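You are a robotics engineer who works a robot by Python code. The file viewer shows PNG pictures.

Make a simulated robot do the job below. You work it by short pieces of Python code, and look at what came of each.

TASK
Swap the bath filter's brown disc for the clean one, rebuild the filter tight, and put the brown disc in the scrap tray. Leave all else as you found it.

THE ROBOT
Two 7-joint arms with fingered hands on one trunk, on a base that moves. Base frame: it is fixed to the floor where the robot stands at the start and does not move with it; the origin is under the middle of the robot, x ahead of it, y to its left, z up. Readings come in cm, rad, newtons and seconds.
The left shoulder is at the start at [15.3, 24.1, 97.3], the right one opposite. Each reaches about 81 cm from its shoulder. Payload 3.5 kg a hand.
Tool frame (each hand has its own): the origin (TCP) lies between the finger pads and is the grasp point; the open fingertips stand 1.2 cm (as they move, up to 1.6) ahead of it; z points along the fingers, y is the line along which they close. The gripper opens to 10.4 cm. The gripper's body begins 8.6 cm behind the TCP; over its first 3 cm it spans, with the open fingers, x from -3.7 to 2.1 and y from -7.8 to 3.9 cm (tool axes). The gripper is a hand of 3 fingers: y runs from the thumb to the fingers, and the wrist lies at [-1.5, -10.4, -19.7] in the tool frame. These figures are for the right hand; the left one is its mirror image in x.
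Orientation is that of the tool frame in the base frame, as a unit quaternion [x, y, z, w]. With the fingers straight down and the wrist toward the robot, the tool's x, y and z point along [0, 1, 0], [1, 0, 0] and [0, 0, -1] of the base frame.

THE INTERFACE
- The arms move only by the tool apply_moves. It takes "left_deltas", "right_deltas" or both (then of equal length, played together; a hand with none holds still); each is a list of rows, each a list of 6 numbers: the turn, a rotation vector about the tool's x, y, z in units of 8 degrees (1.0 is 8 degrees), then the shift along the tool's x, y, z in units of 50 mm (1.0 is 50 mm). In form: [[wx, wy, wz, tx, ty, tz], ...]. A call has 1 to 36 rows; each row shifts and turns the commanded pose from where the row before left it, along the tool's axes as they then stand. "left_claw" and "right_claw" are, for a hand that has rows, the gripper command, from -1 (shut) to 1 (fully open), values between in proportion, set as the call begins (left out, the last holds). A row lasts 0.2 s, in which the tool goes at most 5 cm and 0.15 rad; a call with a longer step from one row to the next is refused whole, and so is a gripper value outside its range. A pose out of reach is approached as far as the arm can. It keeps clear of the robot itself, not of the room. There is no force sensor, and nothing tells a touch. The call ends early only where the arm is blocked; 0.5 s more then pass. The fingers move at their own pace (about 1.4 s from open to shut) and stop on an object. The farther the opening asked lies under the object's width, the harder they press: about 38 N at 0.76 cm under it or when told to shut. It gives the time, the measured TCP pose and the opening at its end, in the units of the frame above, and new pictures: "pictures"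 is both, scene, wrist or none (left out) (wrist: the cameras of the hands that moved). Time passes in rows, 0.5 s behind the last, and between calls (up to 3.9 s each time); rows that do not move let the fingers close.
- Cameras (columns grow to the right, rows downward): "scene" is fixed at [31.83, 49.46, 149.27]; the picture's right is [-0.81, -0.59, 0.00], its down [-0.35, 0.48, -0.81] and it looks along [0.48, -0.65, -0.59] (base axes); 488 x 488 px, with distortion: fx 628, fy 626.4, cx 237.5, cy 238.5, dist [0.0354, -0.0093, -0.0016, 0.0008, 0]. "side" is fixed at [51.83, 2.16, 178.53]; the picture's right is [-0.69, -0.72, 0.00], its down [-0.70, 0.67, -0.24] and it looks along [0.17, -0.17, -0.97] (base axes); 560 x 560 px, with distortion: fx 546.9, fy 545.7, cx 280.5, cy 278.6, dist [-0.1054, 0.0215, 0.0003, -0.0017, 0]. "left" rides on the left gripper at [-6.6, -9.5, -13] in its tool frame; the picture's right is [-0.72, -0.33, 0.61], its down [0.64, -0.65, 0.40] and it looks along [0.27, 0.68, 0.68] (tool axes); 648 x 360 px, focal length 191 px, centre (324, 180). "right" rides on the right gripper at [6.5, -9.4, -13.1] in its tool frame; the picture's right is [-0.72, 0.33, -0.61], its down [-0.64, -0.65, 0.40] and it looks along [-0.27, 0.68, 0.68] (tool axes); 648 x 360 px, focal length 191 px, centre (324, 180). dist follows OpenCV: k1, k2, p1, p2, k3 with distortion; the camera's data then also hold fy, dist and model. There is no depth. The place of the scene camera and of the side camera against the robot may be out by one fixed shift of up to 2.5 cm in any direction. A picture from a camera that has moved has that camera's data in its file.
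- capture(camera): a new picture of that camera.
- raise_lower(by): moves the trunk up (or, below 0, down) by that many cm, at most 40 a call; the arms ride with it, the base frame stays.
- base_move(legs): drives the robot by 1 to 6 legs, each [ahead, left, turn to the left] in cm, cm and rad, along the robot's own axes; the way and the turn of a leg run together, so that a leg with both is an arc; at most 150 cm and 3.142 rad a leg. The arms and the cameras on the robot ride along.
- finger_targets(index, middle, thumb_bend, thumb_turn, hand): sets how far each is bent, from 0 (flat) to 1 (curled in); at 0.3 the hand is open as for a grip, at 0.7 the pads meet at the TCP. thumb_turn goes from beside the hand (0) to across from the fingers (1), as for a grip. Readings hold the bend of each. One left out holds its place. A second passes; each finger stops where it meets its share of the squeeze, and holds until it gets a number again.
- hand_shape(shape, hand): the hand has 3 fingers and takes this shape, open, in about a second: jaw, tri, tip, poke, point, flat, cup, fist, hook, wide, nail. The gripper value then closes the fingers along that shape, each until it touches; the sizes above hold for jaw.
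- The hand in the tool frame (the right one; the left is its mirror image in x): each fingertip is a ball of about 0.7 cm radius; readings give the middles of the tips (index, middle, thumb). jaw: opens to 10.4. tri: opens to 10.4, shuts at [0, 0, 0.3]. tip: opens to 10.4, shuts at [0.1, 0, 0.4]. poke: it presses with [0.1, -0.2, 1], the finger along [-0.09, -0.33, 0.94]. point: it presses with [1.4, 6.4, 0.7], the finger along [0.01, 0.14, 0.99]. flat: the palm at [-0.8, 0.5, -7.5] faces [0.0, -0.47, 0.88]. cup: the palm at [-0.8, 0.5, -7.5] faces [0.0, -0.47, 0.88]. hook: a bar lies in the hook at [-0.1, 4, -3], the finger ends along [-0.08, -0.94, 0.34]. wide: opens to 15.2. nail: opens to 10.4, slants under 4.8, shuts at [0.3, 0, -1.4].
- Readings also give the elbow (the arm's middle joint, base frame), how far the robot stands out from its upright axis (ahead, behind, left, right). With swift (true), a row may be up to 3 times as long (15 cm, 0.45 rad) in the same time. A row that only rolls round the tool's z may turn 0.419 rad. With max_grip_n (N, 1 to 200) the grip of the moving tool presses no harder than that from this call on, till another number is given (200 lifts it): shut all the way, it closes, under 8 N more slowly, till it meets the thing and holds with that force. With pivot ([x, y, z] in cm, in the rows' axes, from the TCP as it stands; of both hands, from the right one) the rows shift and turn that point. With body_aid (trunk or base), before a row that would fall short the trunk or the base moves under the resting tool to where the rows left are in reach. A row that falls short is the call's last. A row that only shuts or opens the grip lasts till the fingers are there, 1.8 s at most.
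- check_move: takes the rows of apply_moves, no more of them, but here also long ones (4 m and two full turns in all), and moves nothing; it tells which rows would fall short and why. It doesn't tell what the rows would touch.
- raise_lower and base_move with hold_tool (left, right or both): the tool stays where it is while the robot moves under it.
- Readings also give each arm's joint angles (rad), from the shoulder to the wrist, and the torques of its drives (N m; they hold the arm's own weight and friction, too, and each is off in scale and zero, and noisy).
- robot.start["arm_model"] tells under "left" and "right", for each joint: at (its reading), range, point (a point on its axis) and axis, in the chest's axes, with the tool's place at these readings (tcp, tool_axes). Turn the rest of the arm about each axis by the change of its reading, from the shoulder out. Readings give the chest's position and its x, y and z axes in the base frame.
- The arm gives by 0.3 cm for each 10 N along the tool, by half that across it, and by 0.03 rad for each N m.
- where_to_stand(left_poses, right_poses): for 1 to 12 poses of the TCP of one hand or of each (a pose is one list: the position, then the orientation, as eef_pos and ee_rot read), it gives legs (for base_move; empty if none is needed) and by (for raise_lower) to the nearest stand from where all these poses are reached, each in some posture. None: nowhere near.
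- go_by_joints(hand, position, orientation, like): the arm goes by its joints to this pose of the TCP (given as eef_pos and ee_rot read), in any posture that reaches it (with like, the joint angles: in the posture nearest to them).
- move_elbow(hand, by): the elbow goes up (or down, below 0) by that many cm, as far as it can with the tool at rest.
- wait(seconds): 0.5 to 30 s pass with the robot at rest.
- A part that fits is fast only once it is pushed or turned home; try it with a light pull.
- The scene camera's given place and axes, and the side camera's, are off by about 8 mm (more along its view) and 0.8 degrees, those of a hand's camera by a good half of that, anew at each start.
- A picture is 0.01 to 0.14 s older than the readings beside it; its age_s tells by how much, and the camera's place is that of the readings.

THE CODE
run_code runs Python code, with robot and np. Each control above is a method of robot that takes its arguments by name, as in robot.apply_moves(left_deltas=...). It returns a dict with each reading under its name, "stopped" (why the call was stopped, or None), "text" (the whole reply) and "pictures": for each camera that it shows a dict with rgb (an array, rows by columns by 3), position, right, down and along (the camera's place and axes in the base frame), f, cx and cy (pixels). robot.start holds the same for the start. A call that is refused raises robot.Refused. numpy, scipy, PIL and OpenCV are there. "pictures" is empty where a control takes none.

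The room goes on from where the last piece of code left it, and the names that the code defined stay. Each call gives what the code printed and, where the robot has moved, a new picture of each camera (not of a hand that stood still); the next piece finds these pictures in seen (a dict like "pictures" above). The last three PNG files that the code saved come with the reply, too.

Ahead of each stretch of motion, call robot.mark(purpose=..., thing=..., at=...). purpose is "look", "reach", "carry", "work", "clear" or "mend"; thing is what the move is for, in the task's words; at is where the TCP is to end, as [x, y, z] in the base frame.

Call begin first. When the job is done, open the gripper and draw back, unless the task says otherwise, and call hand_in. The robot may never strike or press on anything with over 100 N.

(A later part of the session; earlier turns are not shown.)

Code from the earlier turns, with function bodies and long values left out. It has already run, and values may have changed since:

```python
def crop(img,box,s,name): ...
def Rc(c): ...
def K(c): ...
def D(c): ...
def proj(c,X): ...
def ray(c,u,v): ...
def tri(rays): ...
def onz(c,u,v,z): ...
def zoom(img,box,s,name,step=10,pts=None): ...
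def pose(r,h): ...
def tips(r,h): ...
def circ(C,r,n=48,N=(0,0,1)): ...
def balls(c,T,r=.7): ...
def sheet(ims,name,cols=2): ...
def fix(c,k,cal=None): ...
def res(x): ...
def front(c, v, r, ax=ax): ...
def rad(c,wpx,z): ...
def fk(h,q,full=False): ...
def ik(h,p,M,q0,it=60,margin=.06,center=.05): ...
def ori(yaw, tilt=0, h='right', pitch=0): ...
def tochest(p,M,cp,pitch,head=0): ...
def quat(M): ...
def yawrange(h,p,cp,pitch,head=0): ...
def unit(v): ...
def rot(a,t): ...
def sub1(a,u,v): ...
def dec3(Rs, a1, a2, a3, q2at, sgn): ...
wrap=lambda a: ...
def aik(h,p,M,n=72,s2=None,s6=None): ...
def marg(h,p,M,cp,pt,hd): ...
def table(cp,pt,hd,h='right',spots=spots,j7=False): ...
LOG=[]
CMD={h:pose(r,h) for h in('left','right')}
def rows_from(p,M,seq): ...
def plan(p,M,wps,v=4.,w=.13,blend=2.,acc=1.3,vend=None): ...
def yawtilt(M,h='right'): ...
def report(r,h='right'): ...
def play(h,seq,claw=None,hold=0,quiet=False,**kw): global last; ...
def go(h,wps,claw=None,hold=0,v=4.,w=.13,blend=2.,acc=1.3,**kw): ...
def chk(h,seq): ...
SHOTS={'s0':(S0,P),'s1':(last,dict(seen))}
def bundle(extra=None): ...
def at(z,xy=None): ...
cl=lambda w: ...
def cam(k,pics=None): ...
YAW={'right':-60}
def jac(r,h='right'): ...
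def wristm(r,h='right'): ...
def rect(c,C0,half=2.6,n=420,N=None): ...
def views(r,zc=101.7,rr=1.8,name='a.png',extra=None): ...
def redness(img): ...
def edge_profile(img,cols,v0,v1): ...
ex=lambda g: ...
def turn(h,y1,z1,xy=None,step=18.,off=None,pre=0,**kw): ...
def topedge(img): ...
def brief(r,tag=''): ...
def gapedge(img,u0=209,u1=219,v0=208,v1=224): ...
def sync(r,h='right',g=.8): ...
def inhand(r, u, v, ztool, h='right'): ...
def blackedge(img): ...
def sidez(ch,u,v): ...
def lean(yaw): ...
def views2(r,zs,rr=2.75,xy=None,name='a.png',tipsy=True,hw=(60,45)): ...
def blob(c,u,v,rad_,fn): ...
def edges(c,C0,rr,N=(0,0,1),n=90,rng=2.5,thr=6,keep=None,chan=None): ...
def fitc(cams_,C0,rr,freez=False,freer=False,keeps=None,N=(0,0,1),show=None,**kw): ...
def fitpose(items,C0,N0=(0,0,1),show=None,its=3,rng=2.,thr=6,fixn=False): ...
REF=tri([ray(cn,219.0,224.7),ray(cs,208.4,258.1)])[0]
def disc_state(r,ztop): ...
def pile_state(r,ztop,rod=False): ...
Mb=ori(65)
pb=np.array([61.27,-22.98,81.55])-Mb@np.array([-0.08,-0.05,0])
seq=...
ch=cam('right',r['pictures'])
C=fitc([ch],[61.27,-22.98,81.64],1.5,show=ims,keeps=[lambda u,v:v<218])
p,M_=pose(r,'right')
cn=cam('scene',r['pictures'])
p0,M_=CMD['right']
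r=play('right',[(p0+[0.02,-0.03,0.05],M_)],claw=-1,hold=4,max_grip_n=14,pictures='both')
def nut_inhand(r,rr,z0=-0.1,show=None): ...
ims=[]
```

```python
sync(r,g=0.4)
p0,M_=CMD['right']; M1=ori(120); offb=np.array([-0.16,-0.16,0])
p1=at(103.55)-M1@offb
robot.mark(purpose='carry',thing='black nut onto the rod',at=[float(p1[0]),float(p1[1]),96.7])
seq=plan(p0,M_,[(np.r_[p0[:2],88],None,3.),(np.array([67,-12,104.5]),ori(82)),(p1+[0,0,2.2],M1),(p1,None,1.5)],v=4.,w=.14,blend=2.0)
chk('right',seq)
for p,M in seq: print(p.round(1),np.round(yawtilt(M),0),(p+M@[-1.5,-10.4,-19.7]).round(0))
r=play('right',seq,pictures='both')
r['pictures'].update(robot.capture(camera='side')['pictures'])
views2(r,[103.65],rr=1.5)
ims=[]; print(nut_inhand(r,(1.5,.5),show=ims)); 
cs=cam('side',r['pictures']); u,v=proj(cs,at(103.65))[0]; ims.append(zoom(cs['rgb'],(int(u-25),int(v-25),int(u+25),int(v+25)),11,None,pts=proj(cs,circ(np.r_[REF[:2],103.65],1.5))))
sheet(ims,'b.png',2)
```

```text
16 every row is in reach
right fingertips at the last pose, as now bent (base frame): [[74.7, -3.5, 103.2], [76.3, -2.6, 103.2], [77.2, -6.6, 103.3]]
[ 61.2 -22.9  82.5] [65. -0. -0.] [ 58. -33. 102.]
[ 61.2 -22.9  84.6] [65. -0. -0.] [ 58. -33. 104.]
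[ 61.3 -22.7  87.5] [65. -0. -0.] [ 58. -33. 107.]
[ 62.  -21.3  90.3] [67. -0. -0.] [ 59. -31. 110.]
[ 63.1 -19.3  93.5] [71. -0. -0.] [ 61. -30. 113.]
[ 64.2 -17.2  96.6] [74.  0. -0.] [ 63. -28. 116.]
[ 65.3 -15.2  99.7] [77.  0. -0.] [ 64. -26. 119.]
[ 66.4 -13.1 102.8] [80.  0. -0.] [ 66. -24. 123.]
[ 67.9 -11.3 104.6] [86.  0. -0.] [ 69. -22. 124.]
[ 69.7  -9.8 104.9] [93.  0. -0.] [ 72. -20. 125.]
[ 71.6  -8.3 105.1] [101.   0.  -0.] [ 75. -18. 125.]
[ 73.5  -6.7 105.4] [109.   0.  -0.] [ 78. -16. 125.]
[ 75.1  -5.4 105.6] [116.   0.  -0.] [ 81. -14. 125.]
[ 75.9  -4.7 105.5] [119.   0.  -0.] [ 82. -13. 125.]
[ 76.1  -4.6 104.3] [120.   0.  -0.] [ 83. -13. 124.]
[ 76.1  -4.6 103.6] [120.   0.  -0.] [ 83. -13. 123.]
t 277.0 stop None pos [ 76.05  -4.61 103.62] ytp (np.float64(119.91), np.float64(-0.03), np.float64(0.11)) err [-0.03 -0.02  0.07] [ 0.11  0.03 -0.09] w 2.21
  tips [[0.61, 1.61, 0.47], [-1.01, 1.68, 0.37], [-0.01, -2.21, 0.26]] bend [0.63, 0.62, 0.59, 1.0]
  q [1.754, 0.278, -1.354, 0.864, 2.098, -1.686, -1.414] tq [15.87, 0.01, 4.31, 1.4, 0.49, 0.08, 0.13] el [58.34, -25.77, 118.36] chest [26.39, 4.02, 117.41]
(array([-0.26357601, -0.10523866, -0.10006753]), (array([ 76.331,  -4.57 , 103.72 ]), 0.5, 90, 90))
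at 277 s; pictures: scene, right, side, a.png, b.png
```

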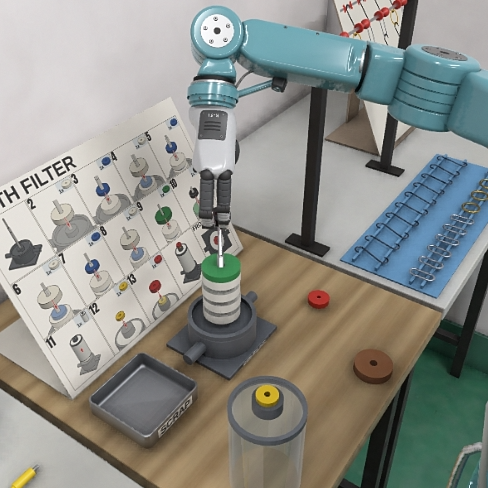

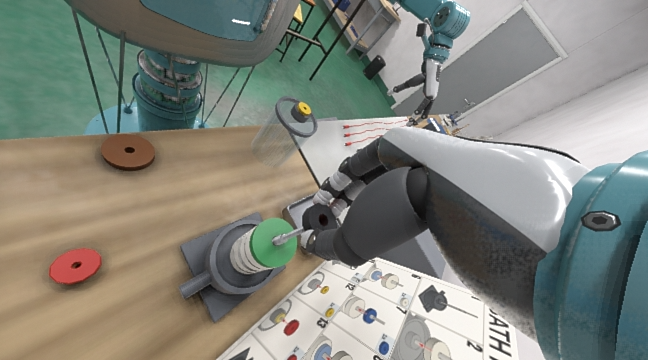

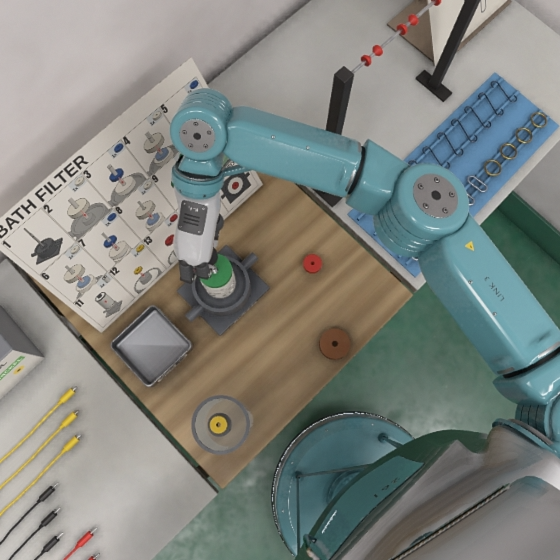

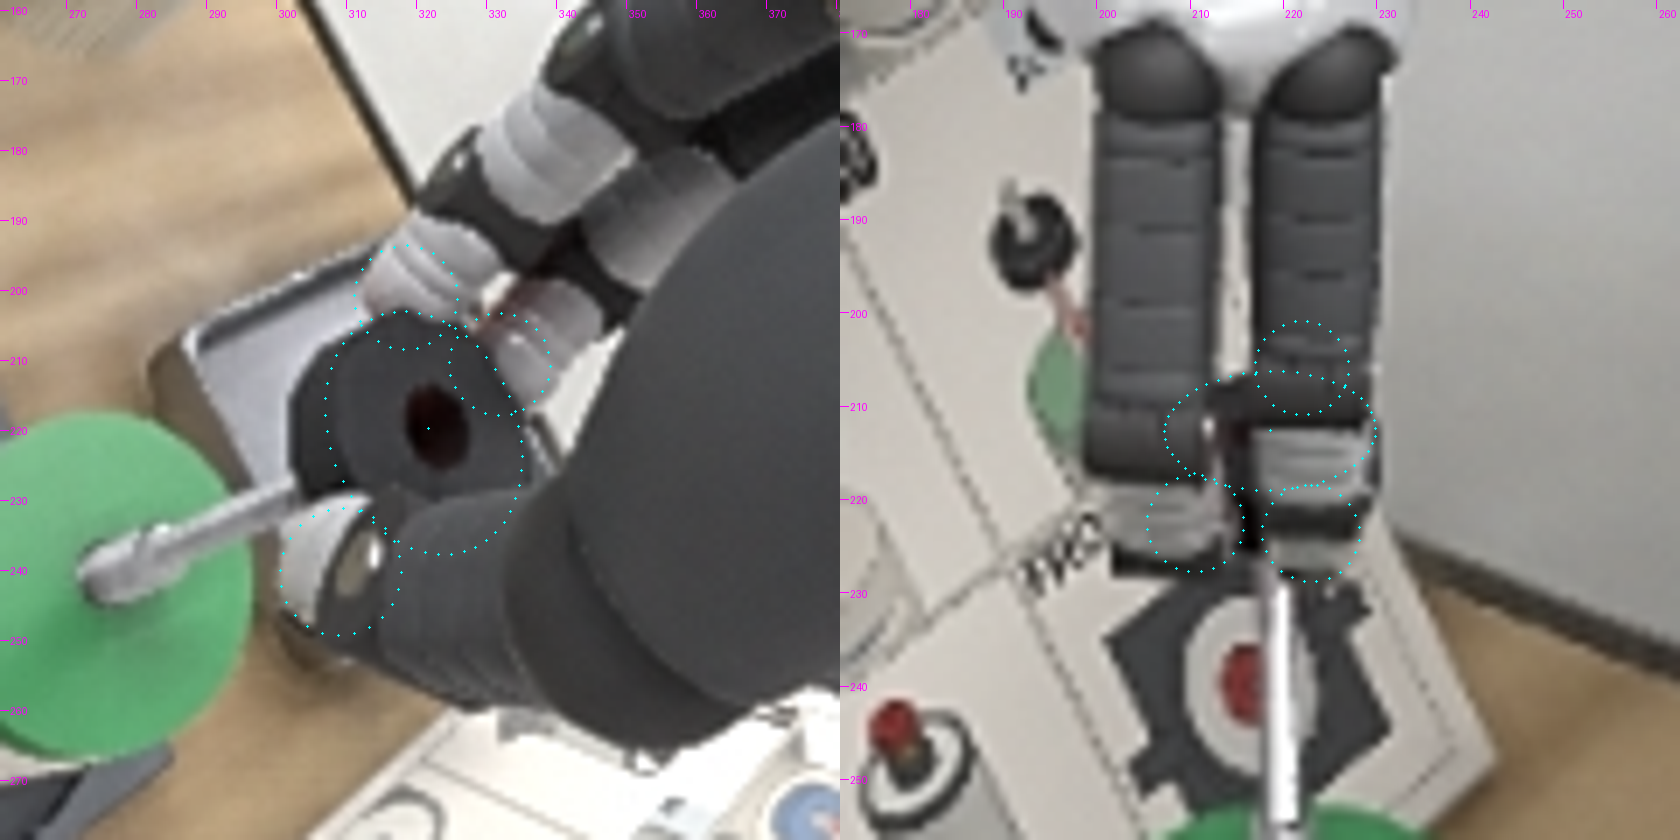

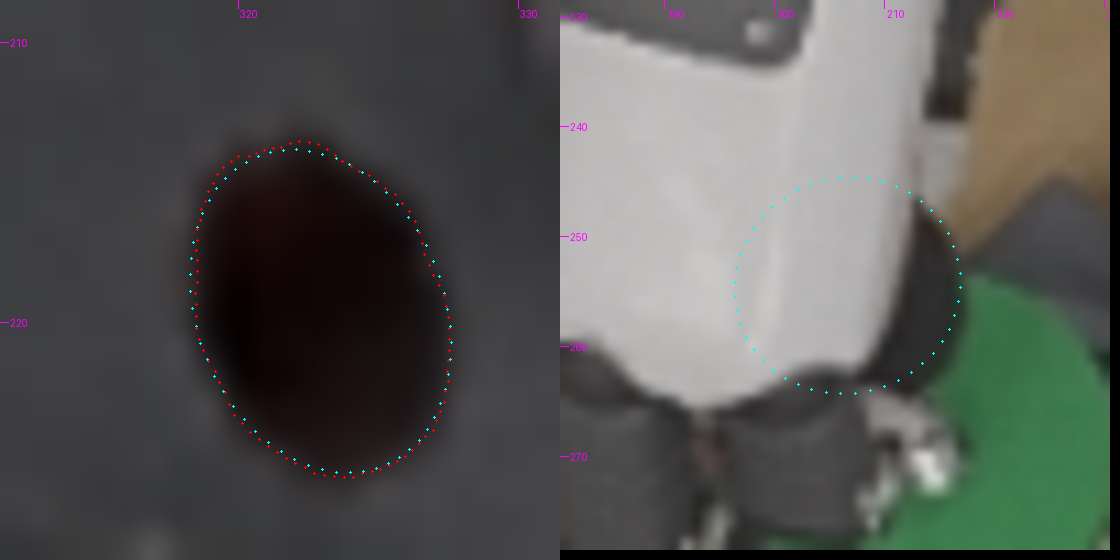

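```python
ch=cam('right',r['pictures']); ims=[]
G=fitc([ch],at(94.72),2.78,freez=True,show=ims,keeps=[lambda u,v:u>268 and abs(v-233)>7],rng=3.); print(G)
G2=fitc([ch],at(94.72),2.78,freez=False,keeps=[lambda u,v:u>268 and abs(v-233)>7],rng=3.); print(G2)
Bn=fitpose([(ch,0,.5,None),(ch,0,1.5,lambda u,v:v<227 and (u<313 or u>318)),(ch,-.9,1.5,lambda u,v:u<309 and v<226)],[76.33,-4.57,103.72],show=ims)
sheet(ims,'a.png',2)
zoom(ch['rgb'],(262,195,342,255),14,'b.png',pts=np.vstack([proj(ch,circ(np.r_[G2[0][:2],z],.3,24)) for z in (96.6,98,99.5,101,103.72)]))
```

```text
(array([76.284, -4.733, 94.868]), 2.78, 38, 43)
(array([76.296, -4.63 , 94.72 ]), 2.78, 37, 45)
centre [ 76.3   -4.93 104.13] off axis [ 0.   -0.28] tilt h,y deg [2.4 1.6] inliers 145 155
at 277 s; pictures: a.png, b.png
```

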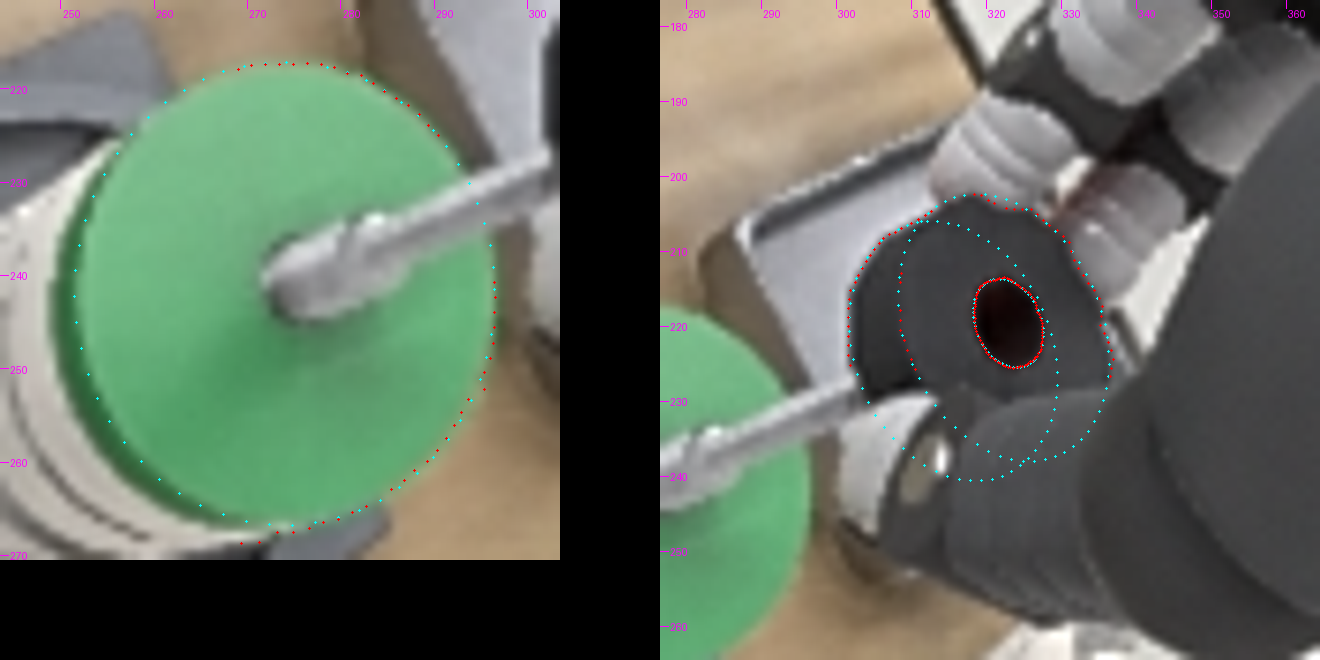

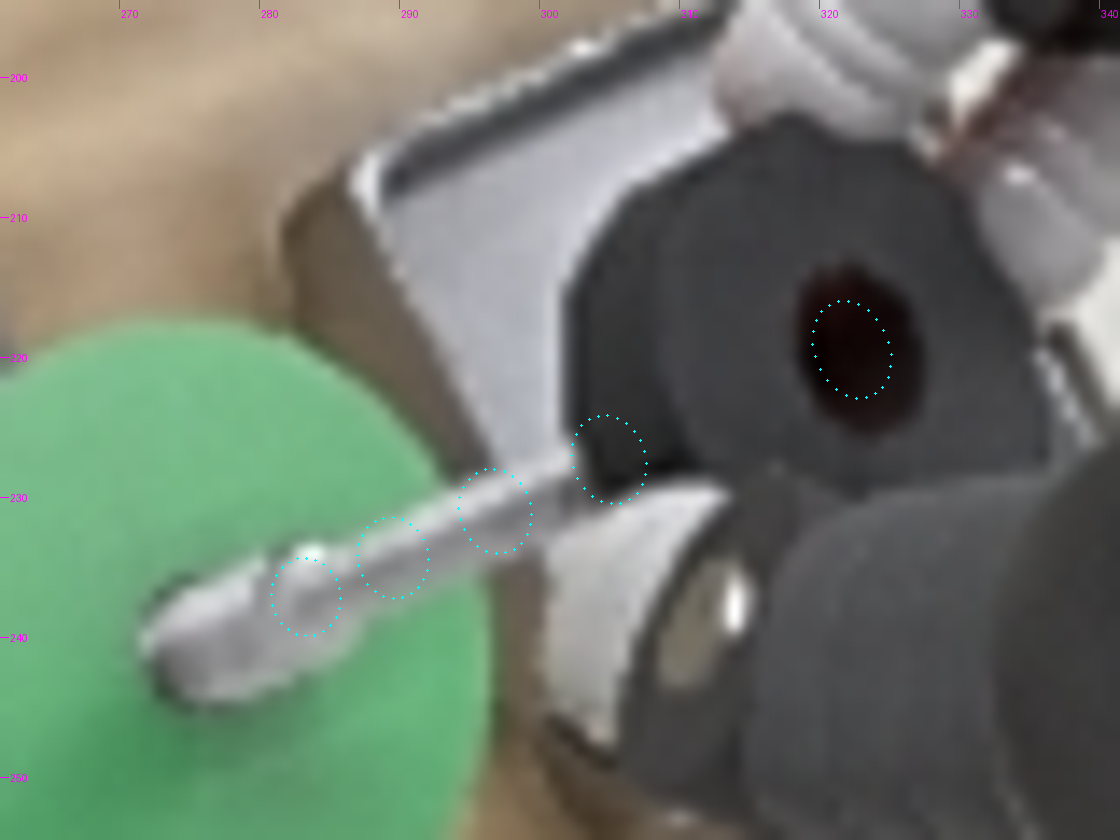

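```python
p1,M_=CMD['right']
p1=p1+[-0.03,-0.06,0]
zs=-np.cumsum([.25,.35,.35,.4,.45,.4,.3])
r=play('right',[(p1+[0,0,z],M_) for z in zs],pictures='both')
brief(r)
r['pictures'].update(robot.capture(camera='side')['pictures'])
ch=cam('right',r['pictures']); cn=cam('scene',r['pictures'])
sheet([zoom(ch['rgb'],(272,190,352,250),11,None),zoom(cn['rgb'],(190,205,250,275),10,None)],'a.png',2)
```

```text
t 278.8 stop None pos [ 75.96  -4.82 101.13] ytp (np.float64(119.91), np.float64(-0.03), np.float64(0.11)) err [-0.09 -0.17  0.08] [ 0.11  0.03 -0.09] w 2.18
  tips [[0.62, 1.62, 0.46], [-1.01, 1.78, 0.44], [0.19, -2.15, 0.32]] bend [0.63, 0.63, 0.59, 1.0]
  q [1.733, 0.298, -1.403, 0.899, 2.117, -1.634, -1.431] tq [15.54, 0.22, 4.8, 1.42, 0.5, 0.05, 0.12] el [58.08, -26.27, 117.33] chest [26.37, 3.95, 117.04]
 t 278.8 z 101.13 err [-0.09 -0.17  0.08] yaw 119.91 w 2.18 m [-0.51  0.09  0.08] tq1 15.54 [[0.62, 1.62, 0.46], [-1.01, 1.78, 0.44], [0.19, -2.15, 0.32]]
at 279 s; pictures: scene, right, side, a.png
```

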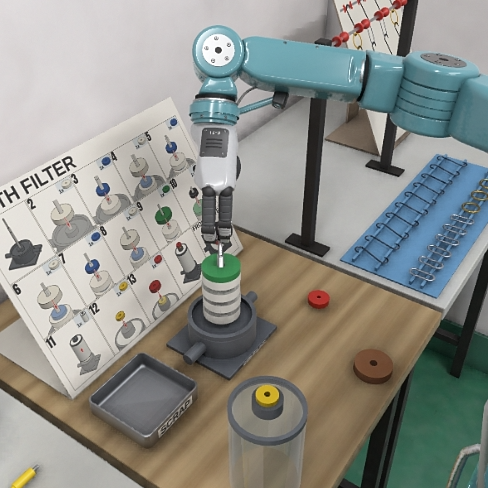

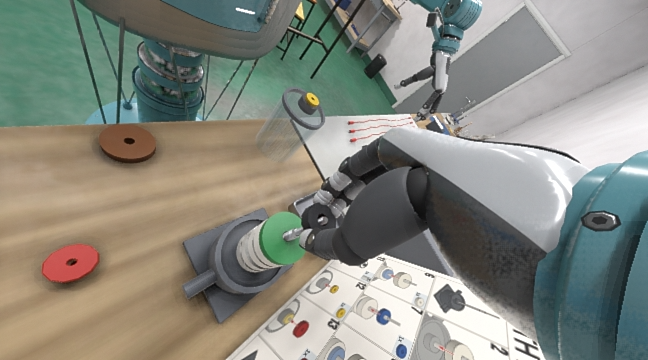

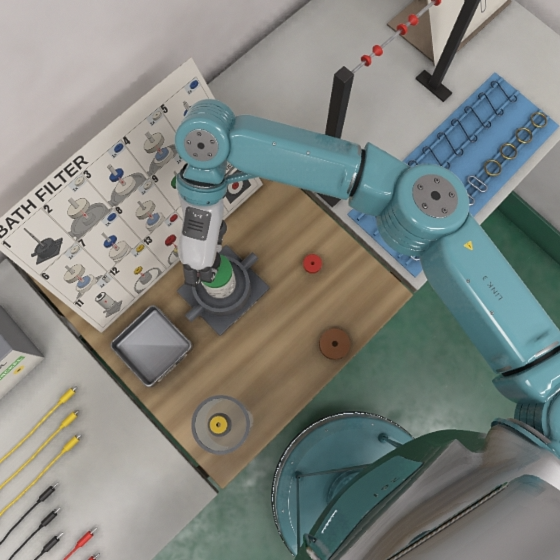

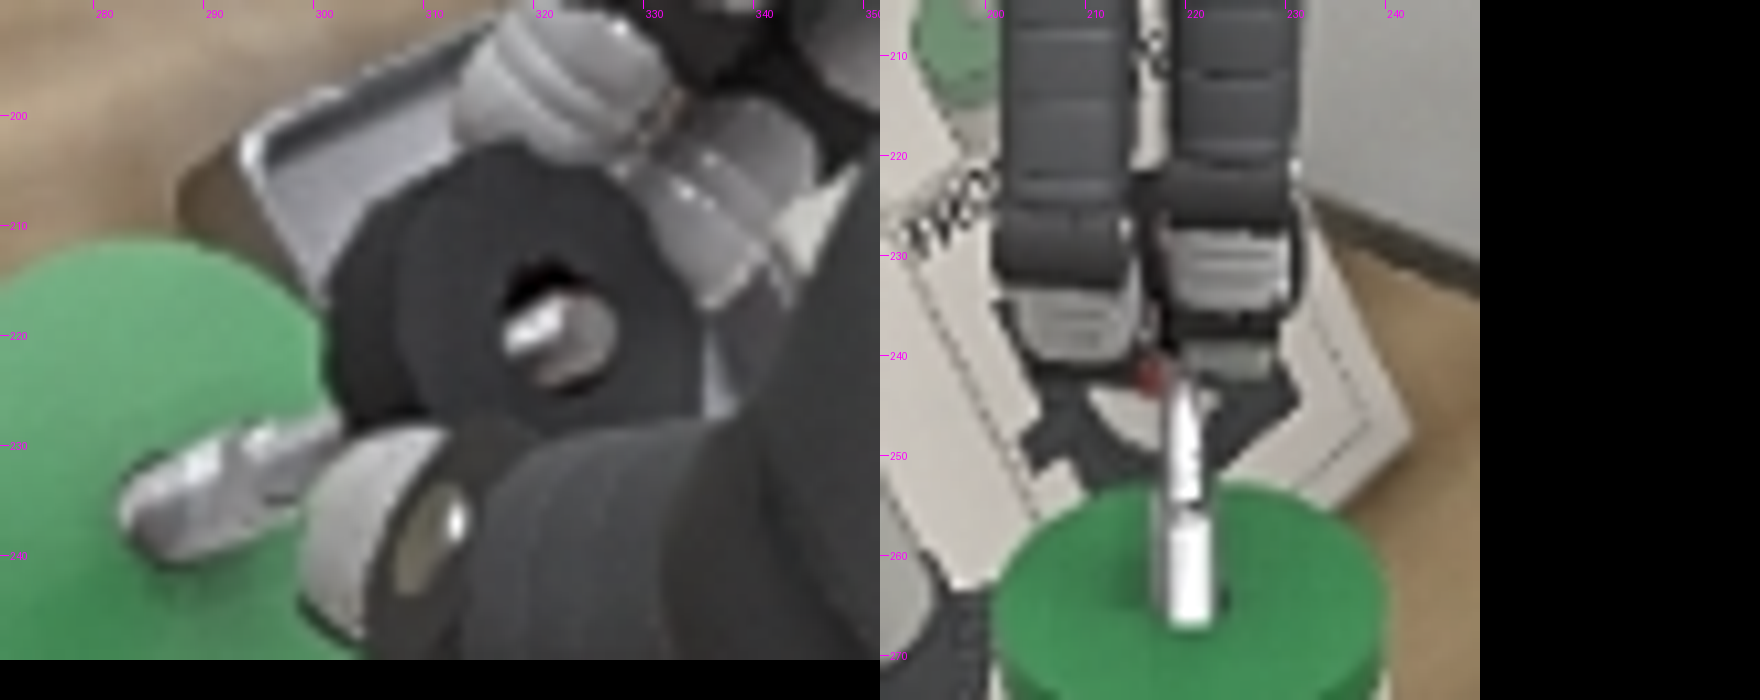

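```python
p1,M_=CMD['right']
p1=p1+[0.06,-0.01,0]
d=np.array([.45,.7,.7,.55,.35,.3,.3,.3,.3,.25,.15,.1]); d*= (p1[2]-96.6)/d.sum()
zs=-np.cumsum(d)
r=play('right',[(p1+[0,0,z],M_) for z in zs],pictures='both')
brief(r)
r['pictures'].update(robot.capture(camera='side')['pictures'])
ch=cam('right',r['pictures']); cn=cam('scene',r['pictures'])
sheet([zoom(ch['rgb'],(282,185,362,250),11,None),zoom(cn['rgb'],(190,225,250,290),11,None)],'a.png',2)
print(SHOTS.keys())
```

```text
t 281.3 stop None pos [76.1 -4.6 96.8] ytp (np.float64(119.91), np.float64(-0.06), np.float64(0.22)) err [-0.01  0.06  0.2 ] [ 0.22  0.06 -0.09] w 2.17
  tips [[0.55, 1.61, 0.4], [-1.01, 1.78, 0.44], [0.02, -2.2, 0.23]] bend [0.63, 0.62, 0.59, 1.0]
  q [1.651, 0.3, -1.405, 0.906, 2.073, -1.58, -1.473] tq [14.64, 1.16, 4.32, 0.48, 0.02, -0.25, 0.04] el [58.08, -26.34, 115.04] chest [26.36, 3.97, 117.05]
 t 281.3 z 96.8 err [-0.01  0.06  0.2 ] yaw 119.91 w 2.17 m [ 0.    0.22 -0.12] tq1 14.64 [[0.55, 1.61, 0.4], [-1.01, 1.78, 0.44], [0.02, -2.2, 0.23]]
dict_keys(['s0', 's1', 's2', 's3', 's4', 's5', 's6', 'red_down', 'y0', 'h0', 'h1', 'h2', 'h3', 'h4', 'h5', 'b0', 'b1', 'black_down', 'p0', 'p1', 'p2', 'p3', 'p4', 'p5', 'q0', 'q1', 'q2', 'q3', 'n0', 'n1', 'n2', 'n3', 'n4', 'n5', 'n6', 'n7', 'n8', 'c0', 'c1', 'c2', 'c3', 'c4', 'c5', 'p6', 'p7', 'p8'])
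at 281 s; pictures: scene, right, side, a.png
```

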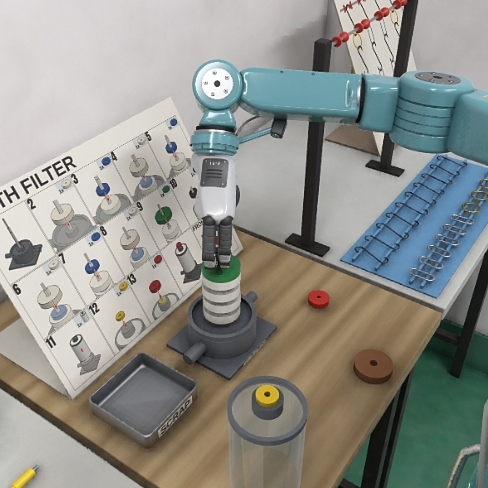

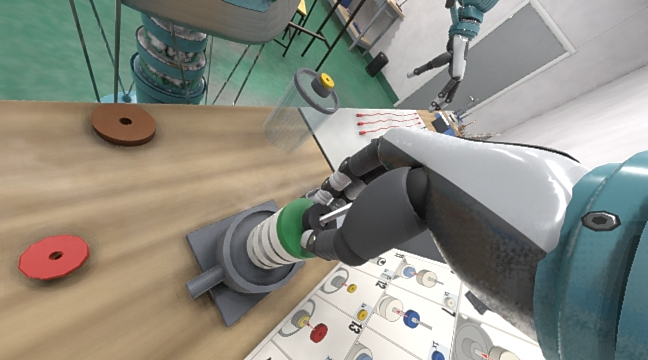

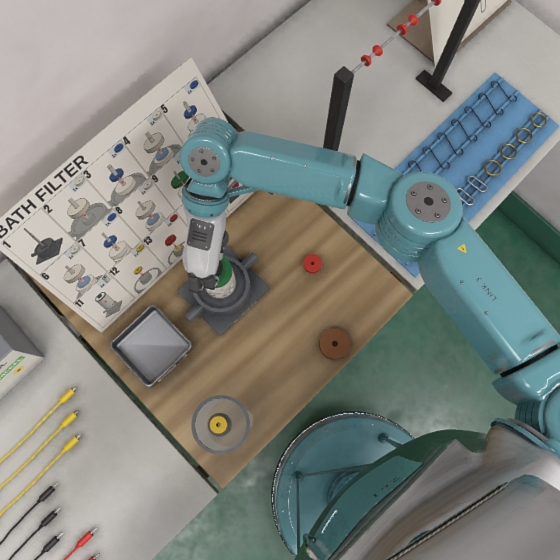

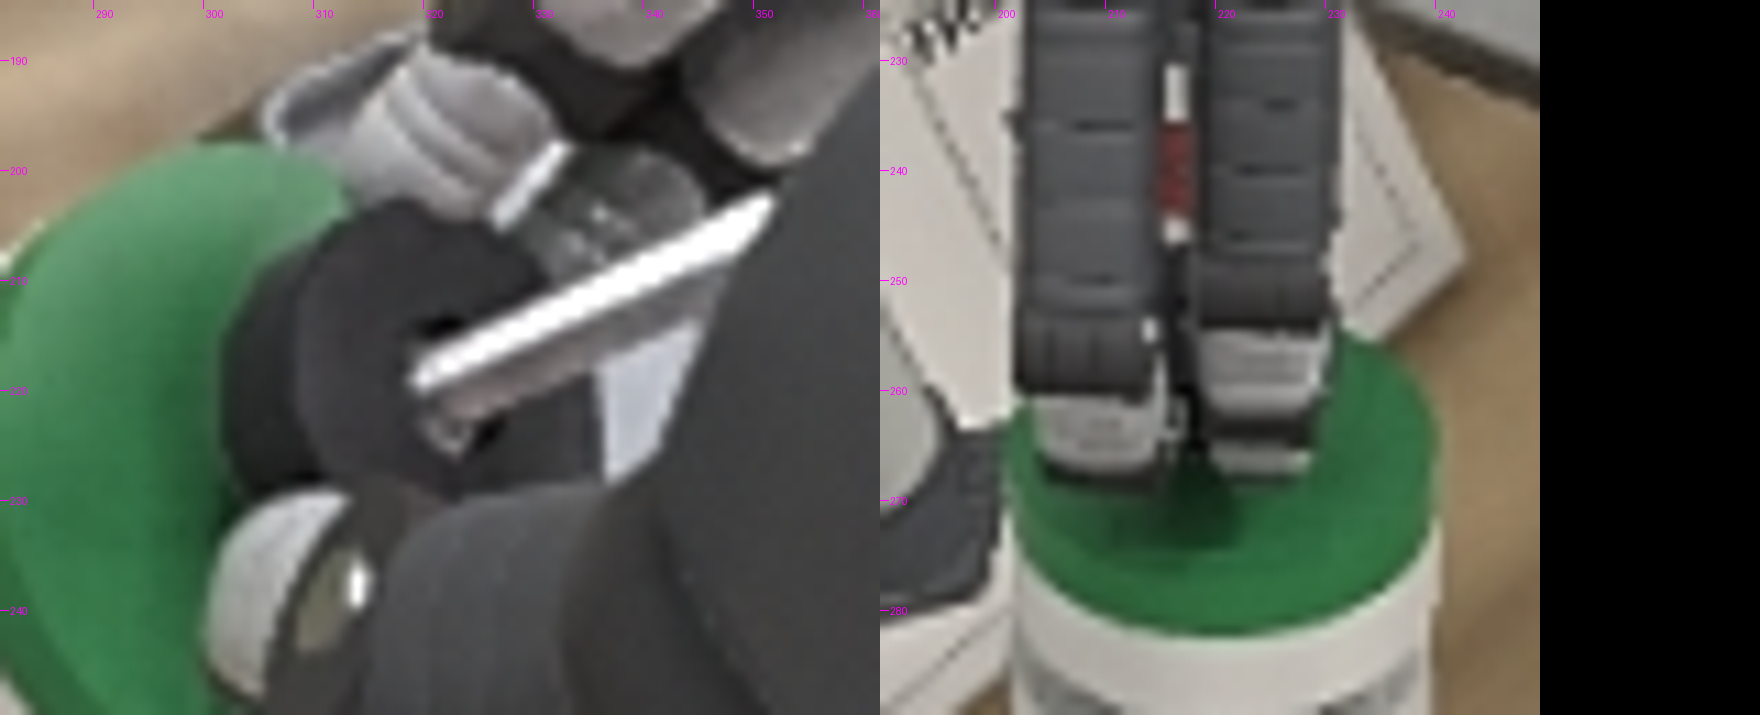

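```python
YAW['right']=120
robot.mark(purpose='work',thing='screw the black nut tight',at=[76.4,-4.6,96.1])
offb=np.array([-0.18,-0.08,0])
r=turn('right',-60,96.45,off=offb,step=18,pictures='both',quiet=True)
brief(r)
SHOTS['k1']=r['pictures']
def bview(r):
    cn=cam('scene',r['pictures']); ch=cam('right',r['pictures'])
    b0=SHOTS['b0']; b0=b0['pictures'] if 'pictures' in b0 else b0
    print('blackedge',blackedge(cn['rgb']),'tight ref',blackedge(b0['scene']['rgb']))
    sheet([zoom(ch['rgb'],(282,185,362,250),9,None),zoom(cn['rgb'],(195,235,245,285),12,None),zoom(b0['scene']['rgb'],(195,235,245,285),12,None)],'a.png',3)
bview(r)
```

```text
t 283.9 z 96.63 err [ 0.07 -0.11  0.18] yaw -60.09 w 2.25 m [-0.07 -0.4   0.24] tq1 11.95 [[0.68, 1.65, 0.39], [-1.09, 1.7, 0.29], [0.07, -2.15, 0.3]]
Traceback (most recent call last):
  File "code89", line 12, in <module>
    bview(r)
    ~~~~~^^^
  File "code89", line 10, in bview
    print('blackedge',blackedge(cn['rgb']),'tight ref',blackedge(b0['scene']['rgb']))
                                                                 ~~^^^^^^^^^
TypeError: tuple indices must be integers or slices, not str
at 284 s; pictures: scene, right, side
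```

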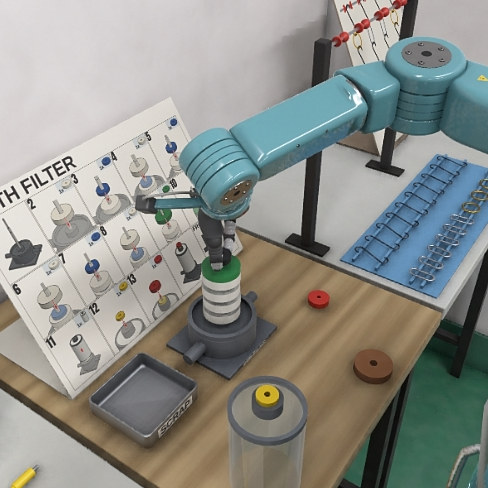

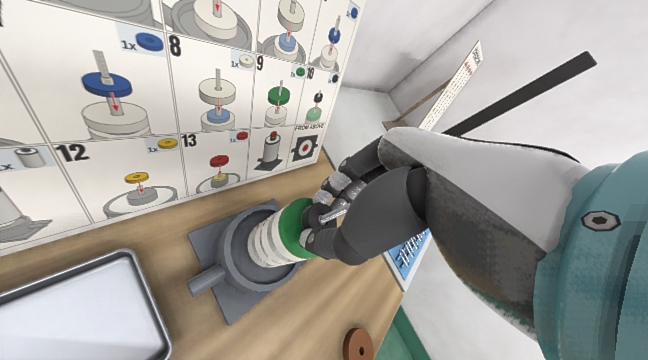

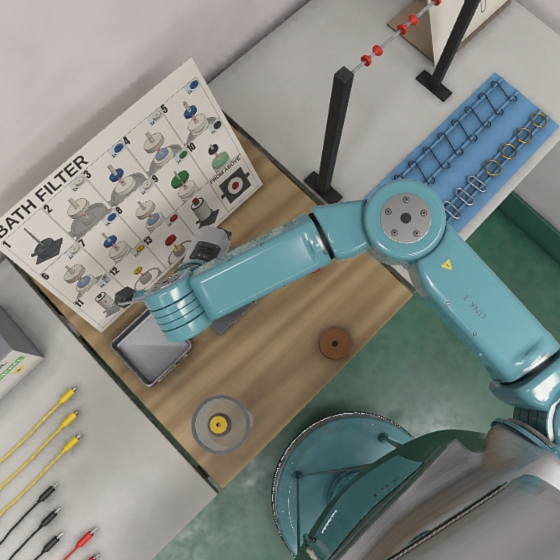

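```python
b0=SHOTS['b0']; print([type(x) for x in b0], [list(x.keys())[:5] if isinstance(x,dict) else None for x in b0])
def shot(k):
    s=SHOTS[k]
    if isinstance(s,tuple):
        for x in s:
            if isinstance(x,dict) and 'scene' in x: return x
        for x in s:
            if isinstance(x,dict) and 'pictures' in x: return x['pictures']
    return s['pictures'] if 'pictures' in s else s
def bview(r):
    cn=cam('scene',r['pictures']); ch=cam('right',r['pictures']); b0=shot('b0')
    print('blackedge',blackedge(cn['rgb']),'tight ref',blackedge(b0['scene']['rgb']))
    sheet([zoom(ch['rgb'],(282,185,362,250),9,None),zoom(cn['rgb'],(195,235,245,285),12,None),zoom(b0['scene']['rgb'],(195,235,245,285),12,None)],'a.png',3)
bview(r)
for i in (34,36,38,40,42,44,46,48):
    rr=LOG[i][2]
    print(i, blackedge(rr['pictures']['scene']['rgb']) if 'scene' in rr['pictures'] else None)
for i in range(33,50): brief(LOG[i][2],str(i))
```

```text
[<class 'dict'>, <class 'dict'>] [['stopped', 'text', 'clock', 'left_eef_pos', 'left_ee_rot'], ['scene', 'right']]
blackedge 267.18 tight ref 268.91
34 268.91
36 268.17
38 267.72
40 267.72
42 267.57
44 267.33
46 267.13
48 266.38
33 t 107.9 z 95.38 err [-18.9   15.75  -1.07] yaw 64.82 w 5.02 m [-0.62  0.03  0.11] tq1 10.81 [[0.61, 3.3, 0.43], [-1.09, 3.2, 0.4], [-0.09, -3.31, 0.29]]
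34 t 113.8 z 96.18 err [-0.07 -0.07 -0.27] yaw -60.09 w 4.99 m [-0.61 -0.05  0.11] tq1 14.6 [[0.59, 3.23, 0.39], [-1.09, 3.2, 0.4], [-0.09, -3.31, 0.29]]
35 t 119.2 z 96.31 err [-0.41 -0.09 -0.14] yaw 120.13 w 1.87 m [-0.97  0.79 -0.4 ] tq1 14.77 [[0.63, 1.62, 0.37], [-1.18, 1.6, 0.39], [0.1, -2.08, 0.3]]
36 t 123.3 z 96.27 err [-0.01  0.07 -0.18] yaw -59.98 w 4.44 m [-0.63 -0.02  0.05] tq1 14.43 [[0.58, 2.98, 0.41], [-1.16, 3.01, 0.33], [-0.04, -3.08, 0.3]]
37 t 127.7 z 96.42 err [-0.42 -0.17 -0.03] yaw 120.02 w 2.2 m [-1.71  1.   -0.36] tq1 18.69 [[0.63, 1.71, 0.29], [-1.09, 1.89, 0.42], [-0.04, -2.09, 0.41]]
38 t 131.7 z 96.28 err [-0.26  0.05 -0.17] yaw -60.45 w 4.38 m [-0.67  0.05  0.01] tq1 14.25 [[0.51, 2.9, 0.42], [-1.11, 3.05, 0.37], [-0.03, -3.07, 0.27]]
39 t 135.6 z 96.5 err [-0.3  -0.25  0.05] yaw 119.8 w 2.33 m [-1.84  1.28 -0.55] tq1 18.56 [[0.64, 1.84, 0.4], [-1.12, 1.85, 0.37], [-0.09, -1.89, 0.35]]
40 t 139.7 z 96.34 err [-0.14 -0.04 -0.11] yaw -60.09 w 4.45 m [-0.68  0.12  0.01] tq1 14.09 [[0.6, 2.89, 0.41], [-1.06, 2.94, 0.37], [0.0, -3.07, 0.32]]
41 t 144.0 z 96.66 err [-0.24 -0.16  0.21] yaw 120.13 w 2.24 m [-1.45  1.3  -0.59] tq1 18.35 [[0.62, 1.93, 0.44], [-1.06, 1.77, 0.41], [-0.12, -2.01, 0.26]]
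42 t 148.0 z 96.52 err [-0.26  0.03  0.07] yaw -60.34 w 4.37 m [-0.62  0.05  0.1 ] tq1 13.84 [[0.56, 2.99, 0.37], [-1.03, 2.88, 0.44], [0.02, -3.1, 0.25]]
43 t 151.8 z 96.64 err [-0.21 -0.19  0.19] yaw 119.66 w 2.32 m [-1.4   1.55 -0.72] tq1 18.39 [[0.6, 2.02, 0.48], [-1.06, 1.9, 0.42], [-0.09, -2.0, 0.29]]
44 t 155.8 z 96.49 err [-0.21  0.    0.04] yaw -60.34 w 4.4 m [-0.62  0.16 -0.06] tq1 14.36 [[0.63, 3.0, 0.42], [-1.11, 2.93, 0.46], [0.03, -2.99, 0.35]]
45 t 159.7 z 96.82 err [-0.18 -0.32  0.37] yaw 119.8 w 2.11 m [-0.83  1.5  -0.71] tq1 19.05 [[0.55, 1.87, 0.37], [-1.23, 1.76, 0.36], [-0.14, -1.95, 0.28]]
46 t 163.7 z 96.67 err [-0.21 -0.17  0.22] yaw -60.34 w 4.32 m [-0.62  0.17 -0.08] tq1 14.25 [[0.56, 3.04, 0.39], [-1.11, 3.01, 0.43], [0.02, -3.07, 0.29]]
47 t 167.5 z 96.92 err [-0.13 -0.13  0.47] yaw 119.66 w 2.13 m [-0.8   1.53 -0.74] tq1 18.74 [[0.57, 1.86, 0.37], [-1.1, 1.75, 0.5], [-0.19, -2.05, 0.29]]
48 t 171.5 z 96.66 err [-0.38 -0.15  0.21] yaw -59.98 w 4.39 m [-0.61  0.    0.1 ] tq1 13.74 [[0.65, 3.0, 0.36], [-1.12, 2.99, 0.36], [0.05, -2.95, 0.33]]
49 t 175.4 z 97.34 err [-0.3  -0.27  0.89] yaw 119.91 w 2.32 m [-0.42  1.08 -0.4 ] tq1 15.33 [[0.6, 1.94, 0.38], [-1.24, 1.7, 0.36], [-0.09, -1.95, 0.29]]
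at 284 s; pictures: none, as the robot has not moved
```

```python
def stroke(zg,dz,grip,ow,off,y1=-60,step=18,tag=''):
    ra=turn('right',120,zg,off=off,step=21,pre=2,claw=cl(ow),quiet=True,pictures='both')
    if ra['stopped']: return ra,ra
    rb=turn('right',y1,zg-dz,off=off,step=step,pre=3,claw=-1,max_grip_n=grip,quiet=True,pictures='both')
    return ra,rb
KB=[]
for i,zg in enumerate([96.58,96.5,96.43]):
    ra,r=stroke(zg,0.12,14,4.5,offb); KB.append((ra,r))
    brief(ra,'open'); brief(r,'turn'); print('   edge',blackedge(r['pictures']['scene']['rgb']))
    if r['stopped']: break
bview(r)
```

```text
open t 287.8 z 96.66 err [-0.39 -0.04  0.2 ] yaw 120.02 w 4.44 m [-0.49  0.16 -0.03] tq1 16.17 [[0.56, 2.98, 0.38], [-1.1, 2.89, 0.38], [-0.02, -3.08, 0.28]]
turn t 292.1 z 96.55 err [ 0.22 -0.06  0.09] yaw -60.57 w 2.28 m [-0.78 -0.49  0.39] tq1 14.14 [[0.61, 1.72, 0.39], [-1.15, 1.78, 0.4], [0.15, -2.03, 0.28]]
   edge 267.85
open t 296.2 z 96.42 err [-0.45 -0.01  0.04] yaw 119.91 w 4.31 m [-0.47  0.06  0.11] tq1 16.04 [[0.58, 3.01, 0.42], [-1.06, 3.02, 0.38], [0.02, -3.05, 0.27]]
turn t 300.1 z 96.28 err [-0.03  0.06 -0.1 ] yaw -60.09 w 2.17 m [-0.35 -0.98  0.59] tq1 14.0 [[0.57, 1.66, 0.5], [-1.14, 1.72, 0.44], [0.27, -1.99, 0.31]]
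   edge 267.97
open t 304.3 z 96.37 err [-0.63  0.04  0.06] yaw 119.77 w 4.38 m [-0.44  0.08  0.12] tq1 15.86 [[0.55, 2.96, 0.37], [-1.09, 2.92, 0.4], [0.01, -3.09, 0.27]]
turn t 308.1 z 96.3 err [ 0.05 -0.09 -0.01] yaw -60.09 w 2.42 m [ 0.15 -1.18  0.69] tq1 12.68 [[0.68, 1.61, 0.43], [-1.1, 1.7, 0.4], [0.22, -2.14, 0.22]]
   edge 268.17
blackedge 268.17 tight ref 268.91
at 308 s; pictures: scene, side
```

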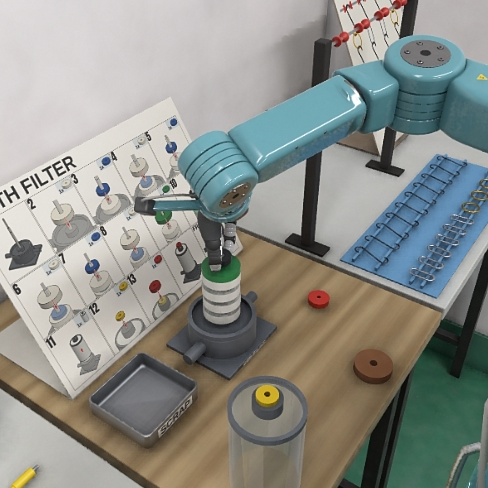

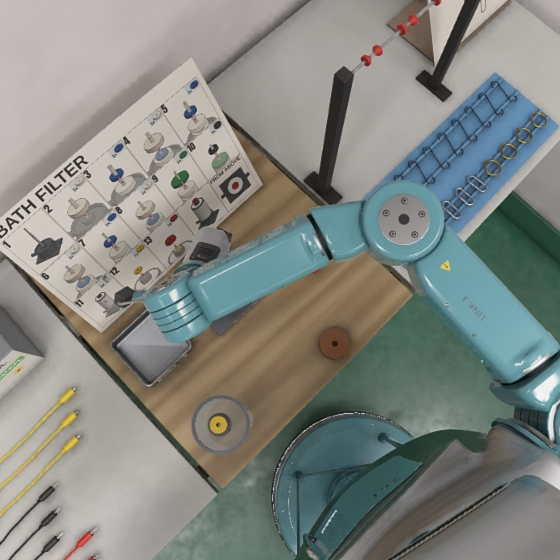

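```python
def tqz(r):
    m=wristm(r); return round(float(m[2]+.53*m[1]),2)
def bview(r):
    cn=cam('scene',r['pictures']); ch=cam('right',r['pictures']); b0=shot('b0')
    print('blackedge',blackedge(cn['rgb']),'tight ref',blackedge(b0['scene']['rgb']))
    sheet([zoom(ch['rgb'],(282,185,362,250),8,None),zoom(cn['rgb'],(195,235,245,285),12,None),zoom(b0['scene']['rgb'],(195,235,245,285),12,None)],'a.png',3)
print('earlier',[tqz(b) for a,b in KB],[tqz(a) for a,b in KB],'red loosen',tqz(LOG[3][2]),tqz(LOG[4][2]),'black',tqz(LOG[35][2]))
for i,zg in enumerate([96.33,96.26]):
    ra,r=stroke(zg,0.1,14,4.5,offb); KB.append((ra,r))
    brief(r,'turn'); print('   edge',blackedge(r['pictures']['scene']['rgb']),'tqz',tqz(r))
    if r['stopped'] or tqz(r)>0.22: break
bview(r)
```

```text
earlier [0.13, 0.07, 0.06] [0.05, 0.14, 0.16] red loosen 0.03 0.18 black 0.02
turn t 315.9 z 96.35 err [ 0.3  -0.16  0.12] yaw -60.09 w 2.17 m [ 0.48 -1.01  0.58] tq1 13.2 [[0.62, 1.51, 0.39], [-1.08, 1.54, 0.43], [0.2, -2.13, 0.33]]
   edge 268.33 tqz 0.05
turn t 324.0 z 96.25 err [ 0.3  -0.03  0.09] yaw -60.09 w 2.28 m [ 0.59 -1.49  0.8 ] tq1 11.57 [[0.59, 1.48, 0.41], [-1.09, 1.7, 0.41], [0.12, -2.17, 0.31]]
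   edge 268.52 tqz 0.01
blackedge 268.52 tight ref 268.91
at 324 s; pictures: scene, side, a.png
```

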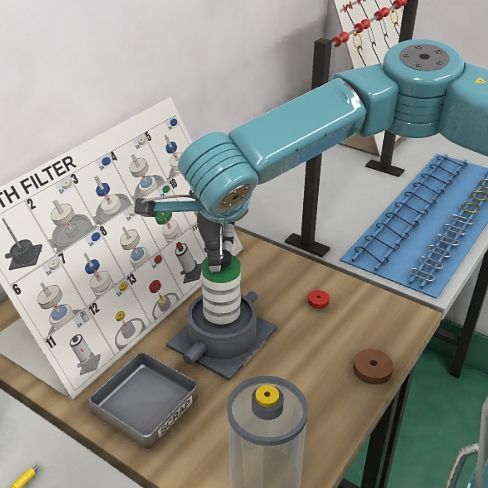

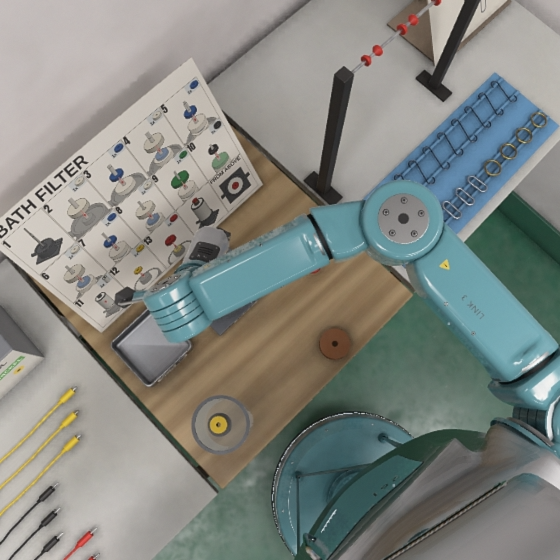

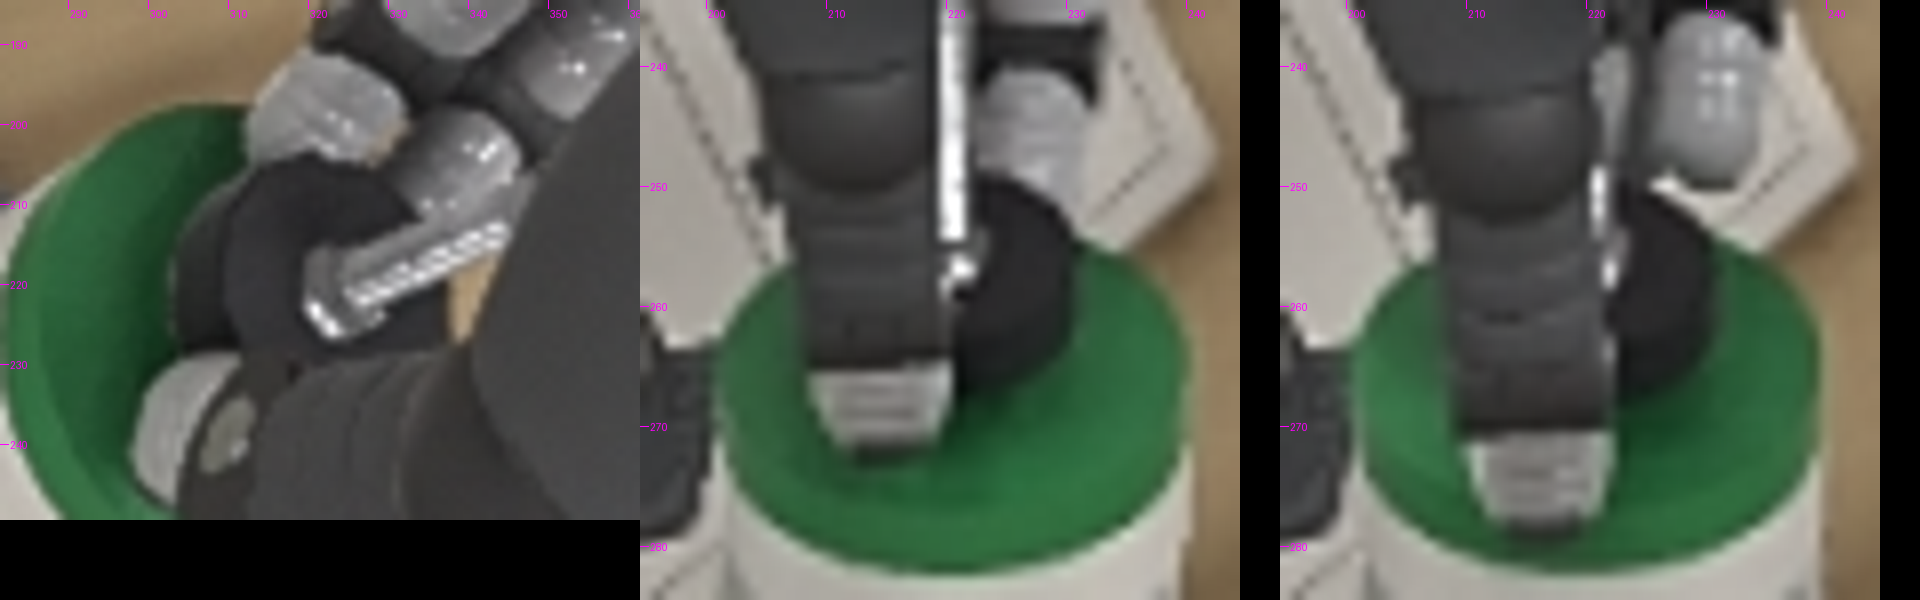

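```python
def axis_in_tool(r,z=94.72):
    ch=cam('right',r['pictures']); p,M=pose(r,'right')
    G=fitc([ch],at(z),2.78,freez=True,keeps=[lambda u,v:u<312 and v<240],rng=3.)
    return (M.T@(G[0]-p)).round(2),G[2:]
for (a,b) in KB:
    pa,Ma=pose(a,'right'); pb_,Mb_=pose(b,'right')
    print('open: axis in tool by pose',(Ma.T@(at(pa[2])-pa)).round(2),'| turn',(Mb_.T@(at(pb_[2])-pb_)).round(2), 'z',pa[2],pb_[2])
ims=[]
for a,b in KB[-4:]:
    ch=cam('right',a['pictures']); p,M=pose(a,'right')
    ims.append(zoom(ch['rgb'],(282,185,362,250),6,None,pts=proj(ch,circ(p+M@[-.18,-.08,0],1.5,36))))
for a,b in KB[-4:]:
    ch=cam('right',b['pictures']); p,M=pose(b,'right')
    ims.append(zoom(ch['rgb'],(282,185,362,250),6,None,pts=proj(ch,circ(p+M@[-.18,-.08,0],1.5,36))))
sheet(ims,'a.png',4)
print(CMD['right'][0])
```

```text
open: axis in tool by pose [-0.18 -0.08 -0.  ] | turn [-0.34 -0.24 -0.  ] z 96.66 96.55
open: axis in tool by pose [-0.22 -0.14 -0.  ] | turn [-0.18 -0.01 -0.  ] z 96.42 96.28
open: axis in tool by pose [-0.35 -0.27 -0.  ] | turn [-0.18 -0.18 -0.  ] z 96.37 96.3
open: axis in tool by pose [-0.36 -0.3  -0.  ] | turn [-0.36 -0.37 -0.  ] z 96.32 96.35
open: axis in tool by pose [-0.32 -0.18 -0.  ] | turn [-0.43 -0.25 -0.  ] z 96.14 96.25
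[76.49093177 -4.63129509 96.16      ]
at 324 s; pictures: a.png
```

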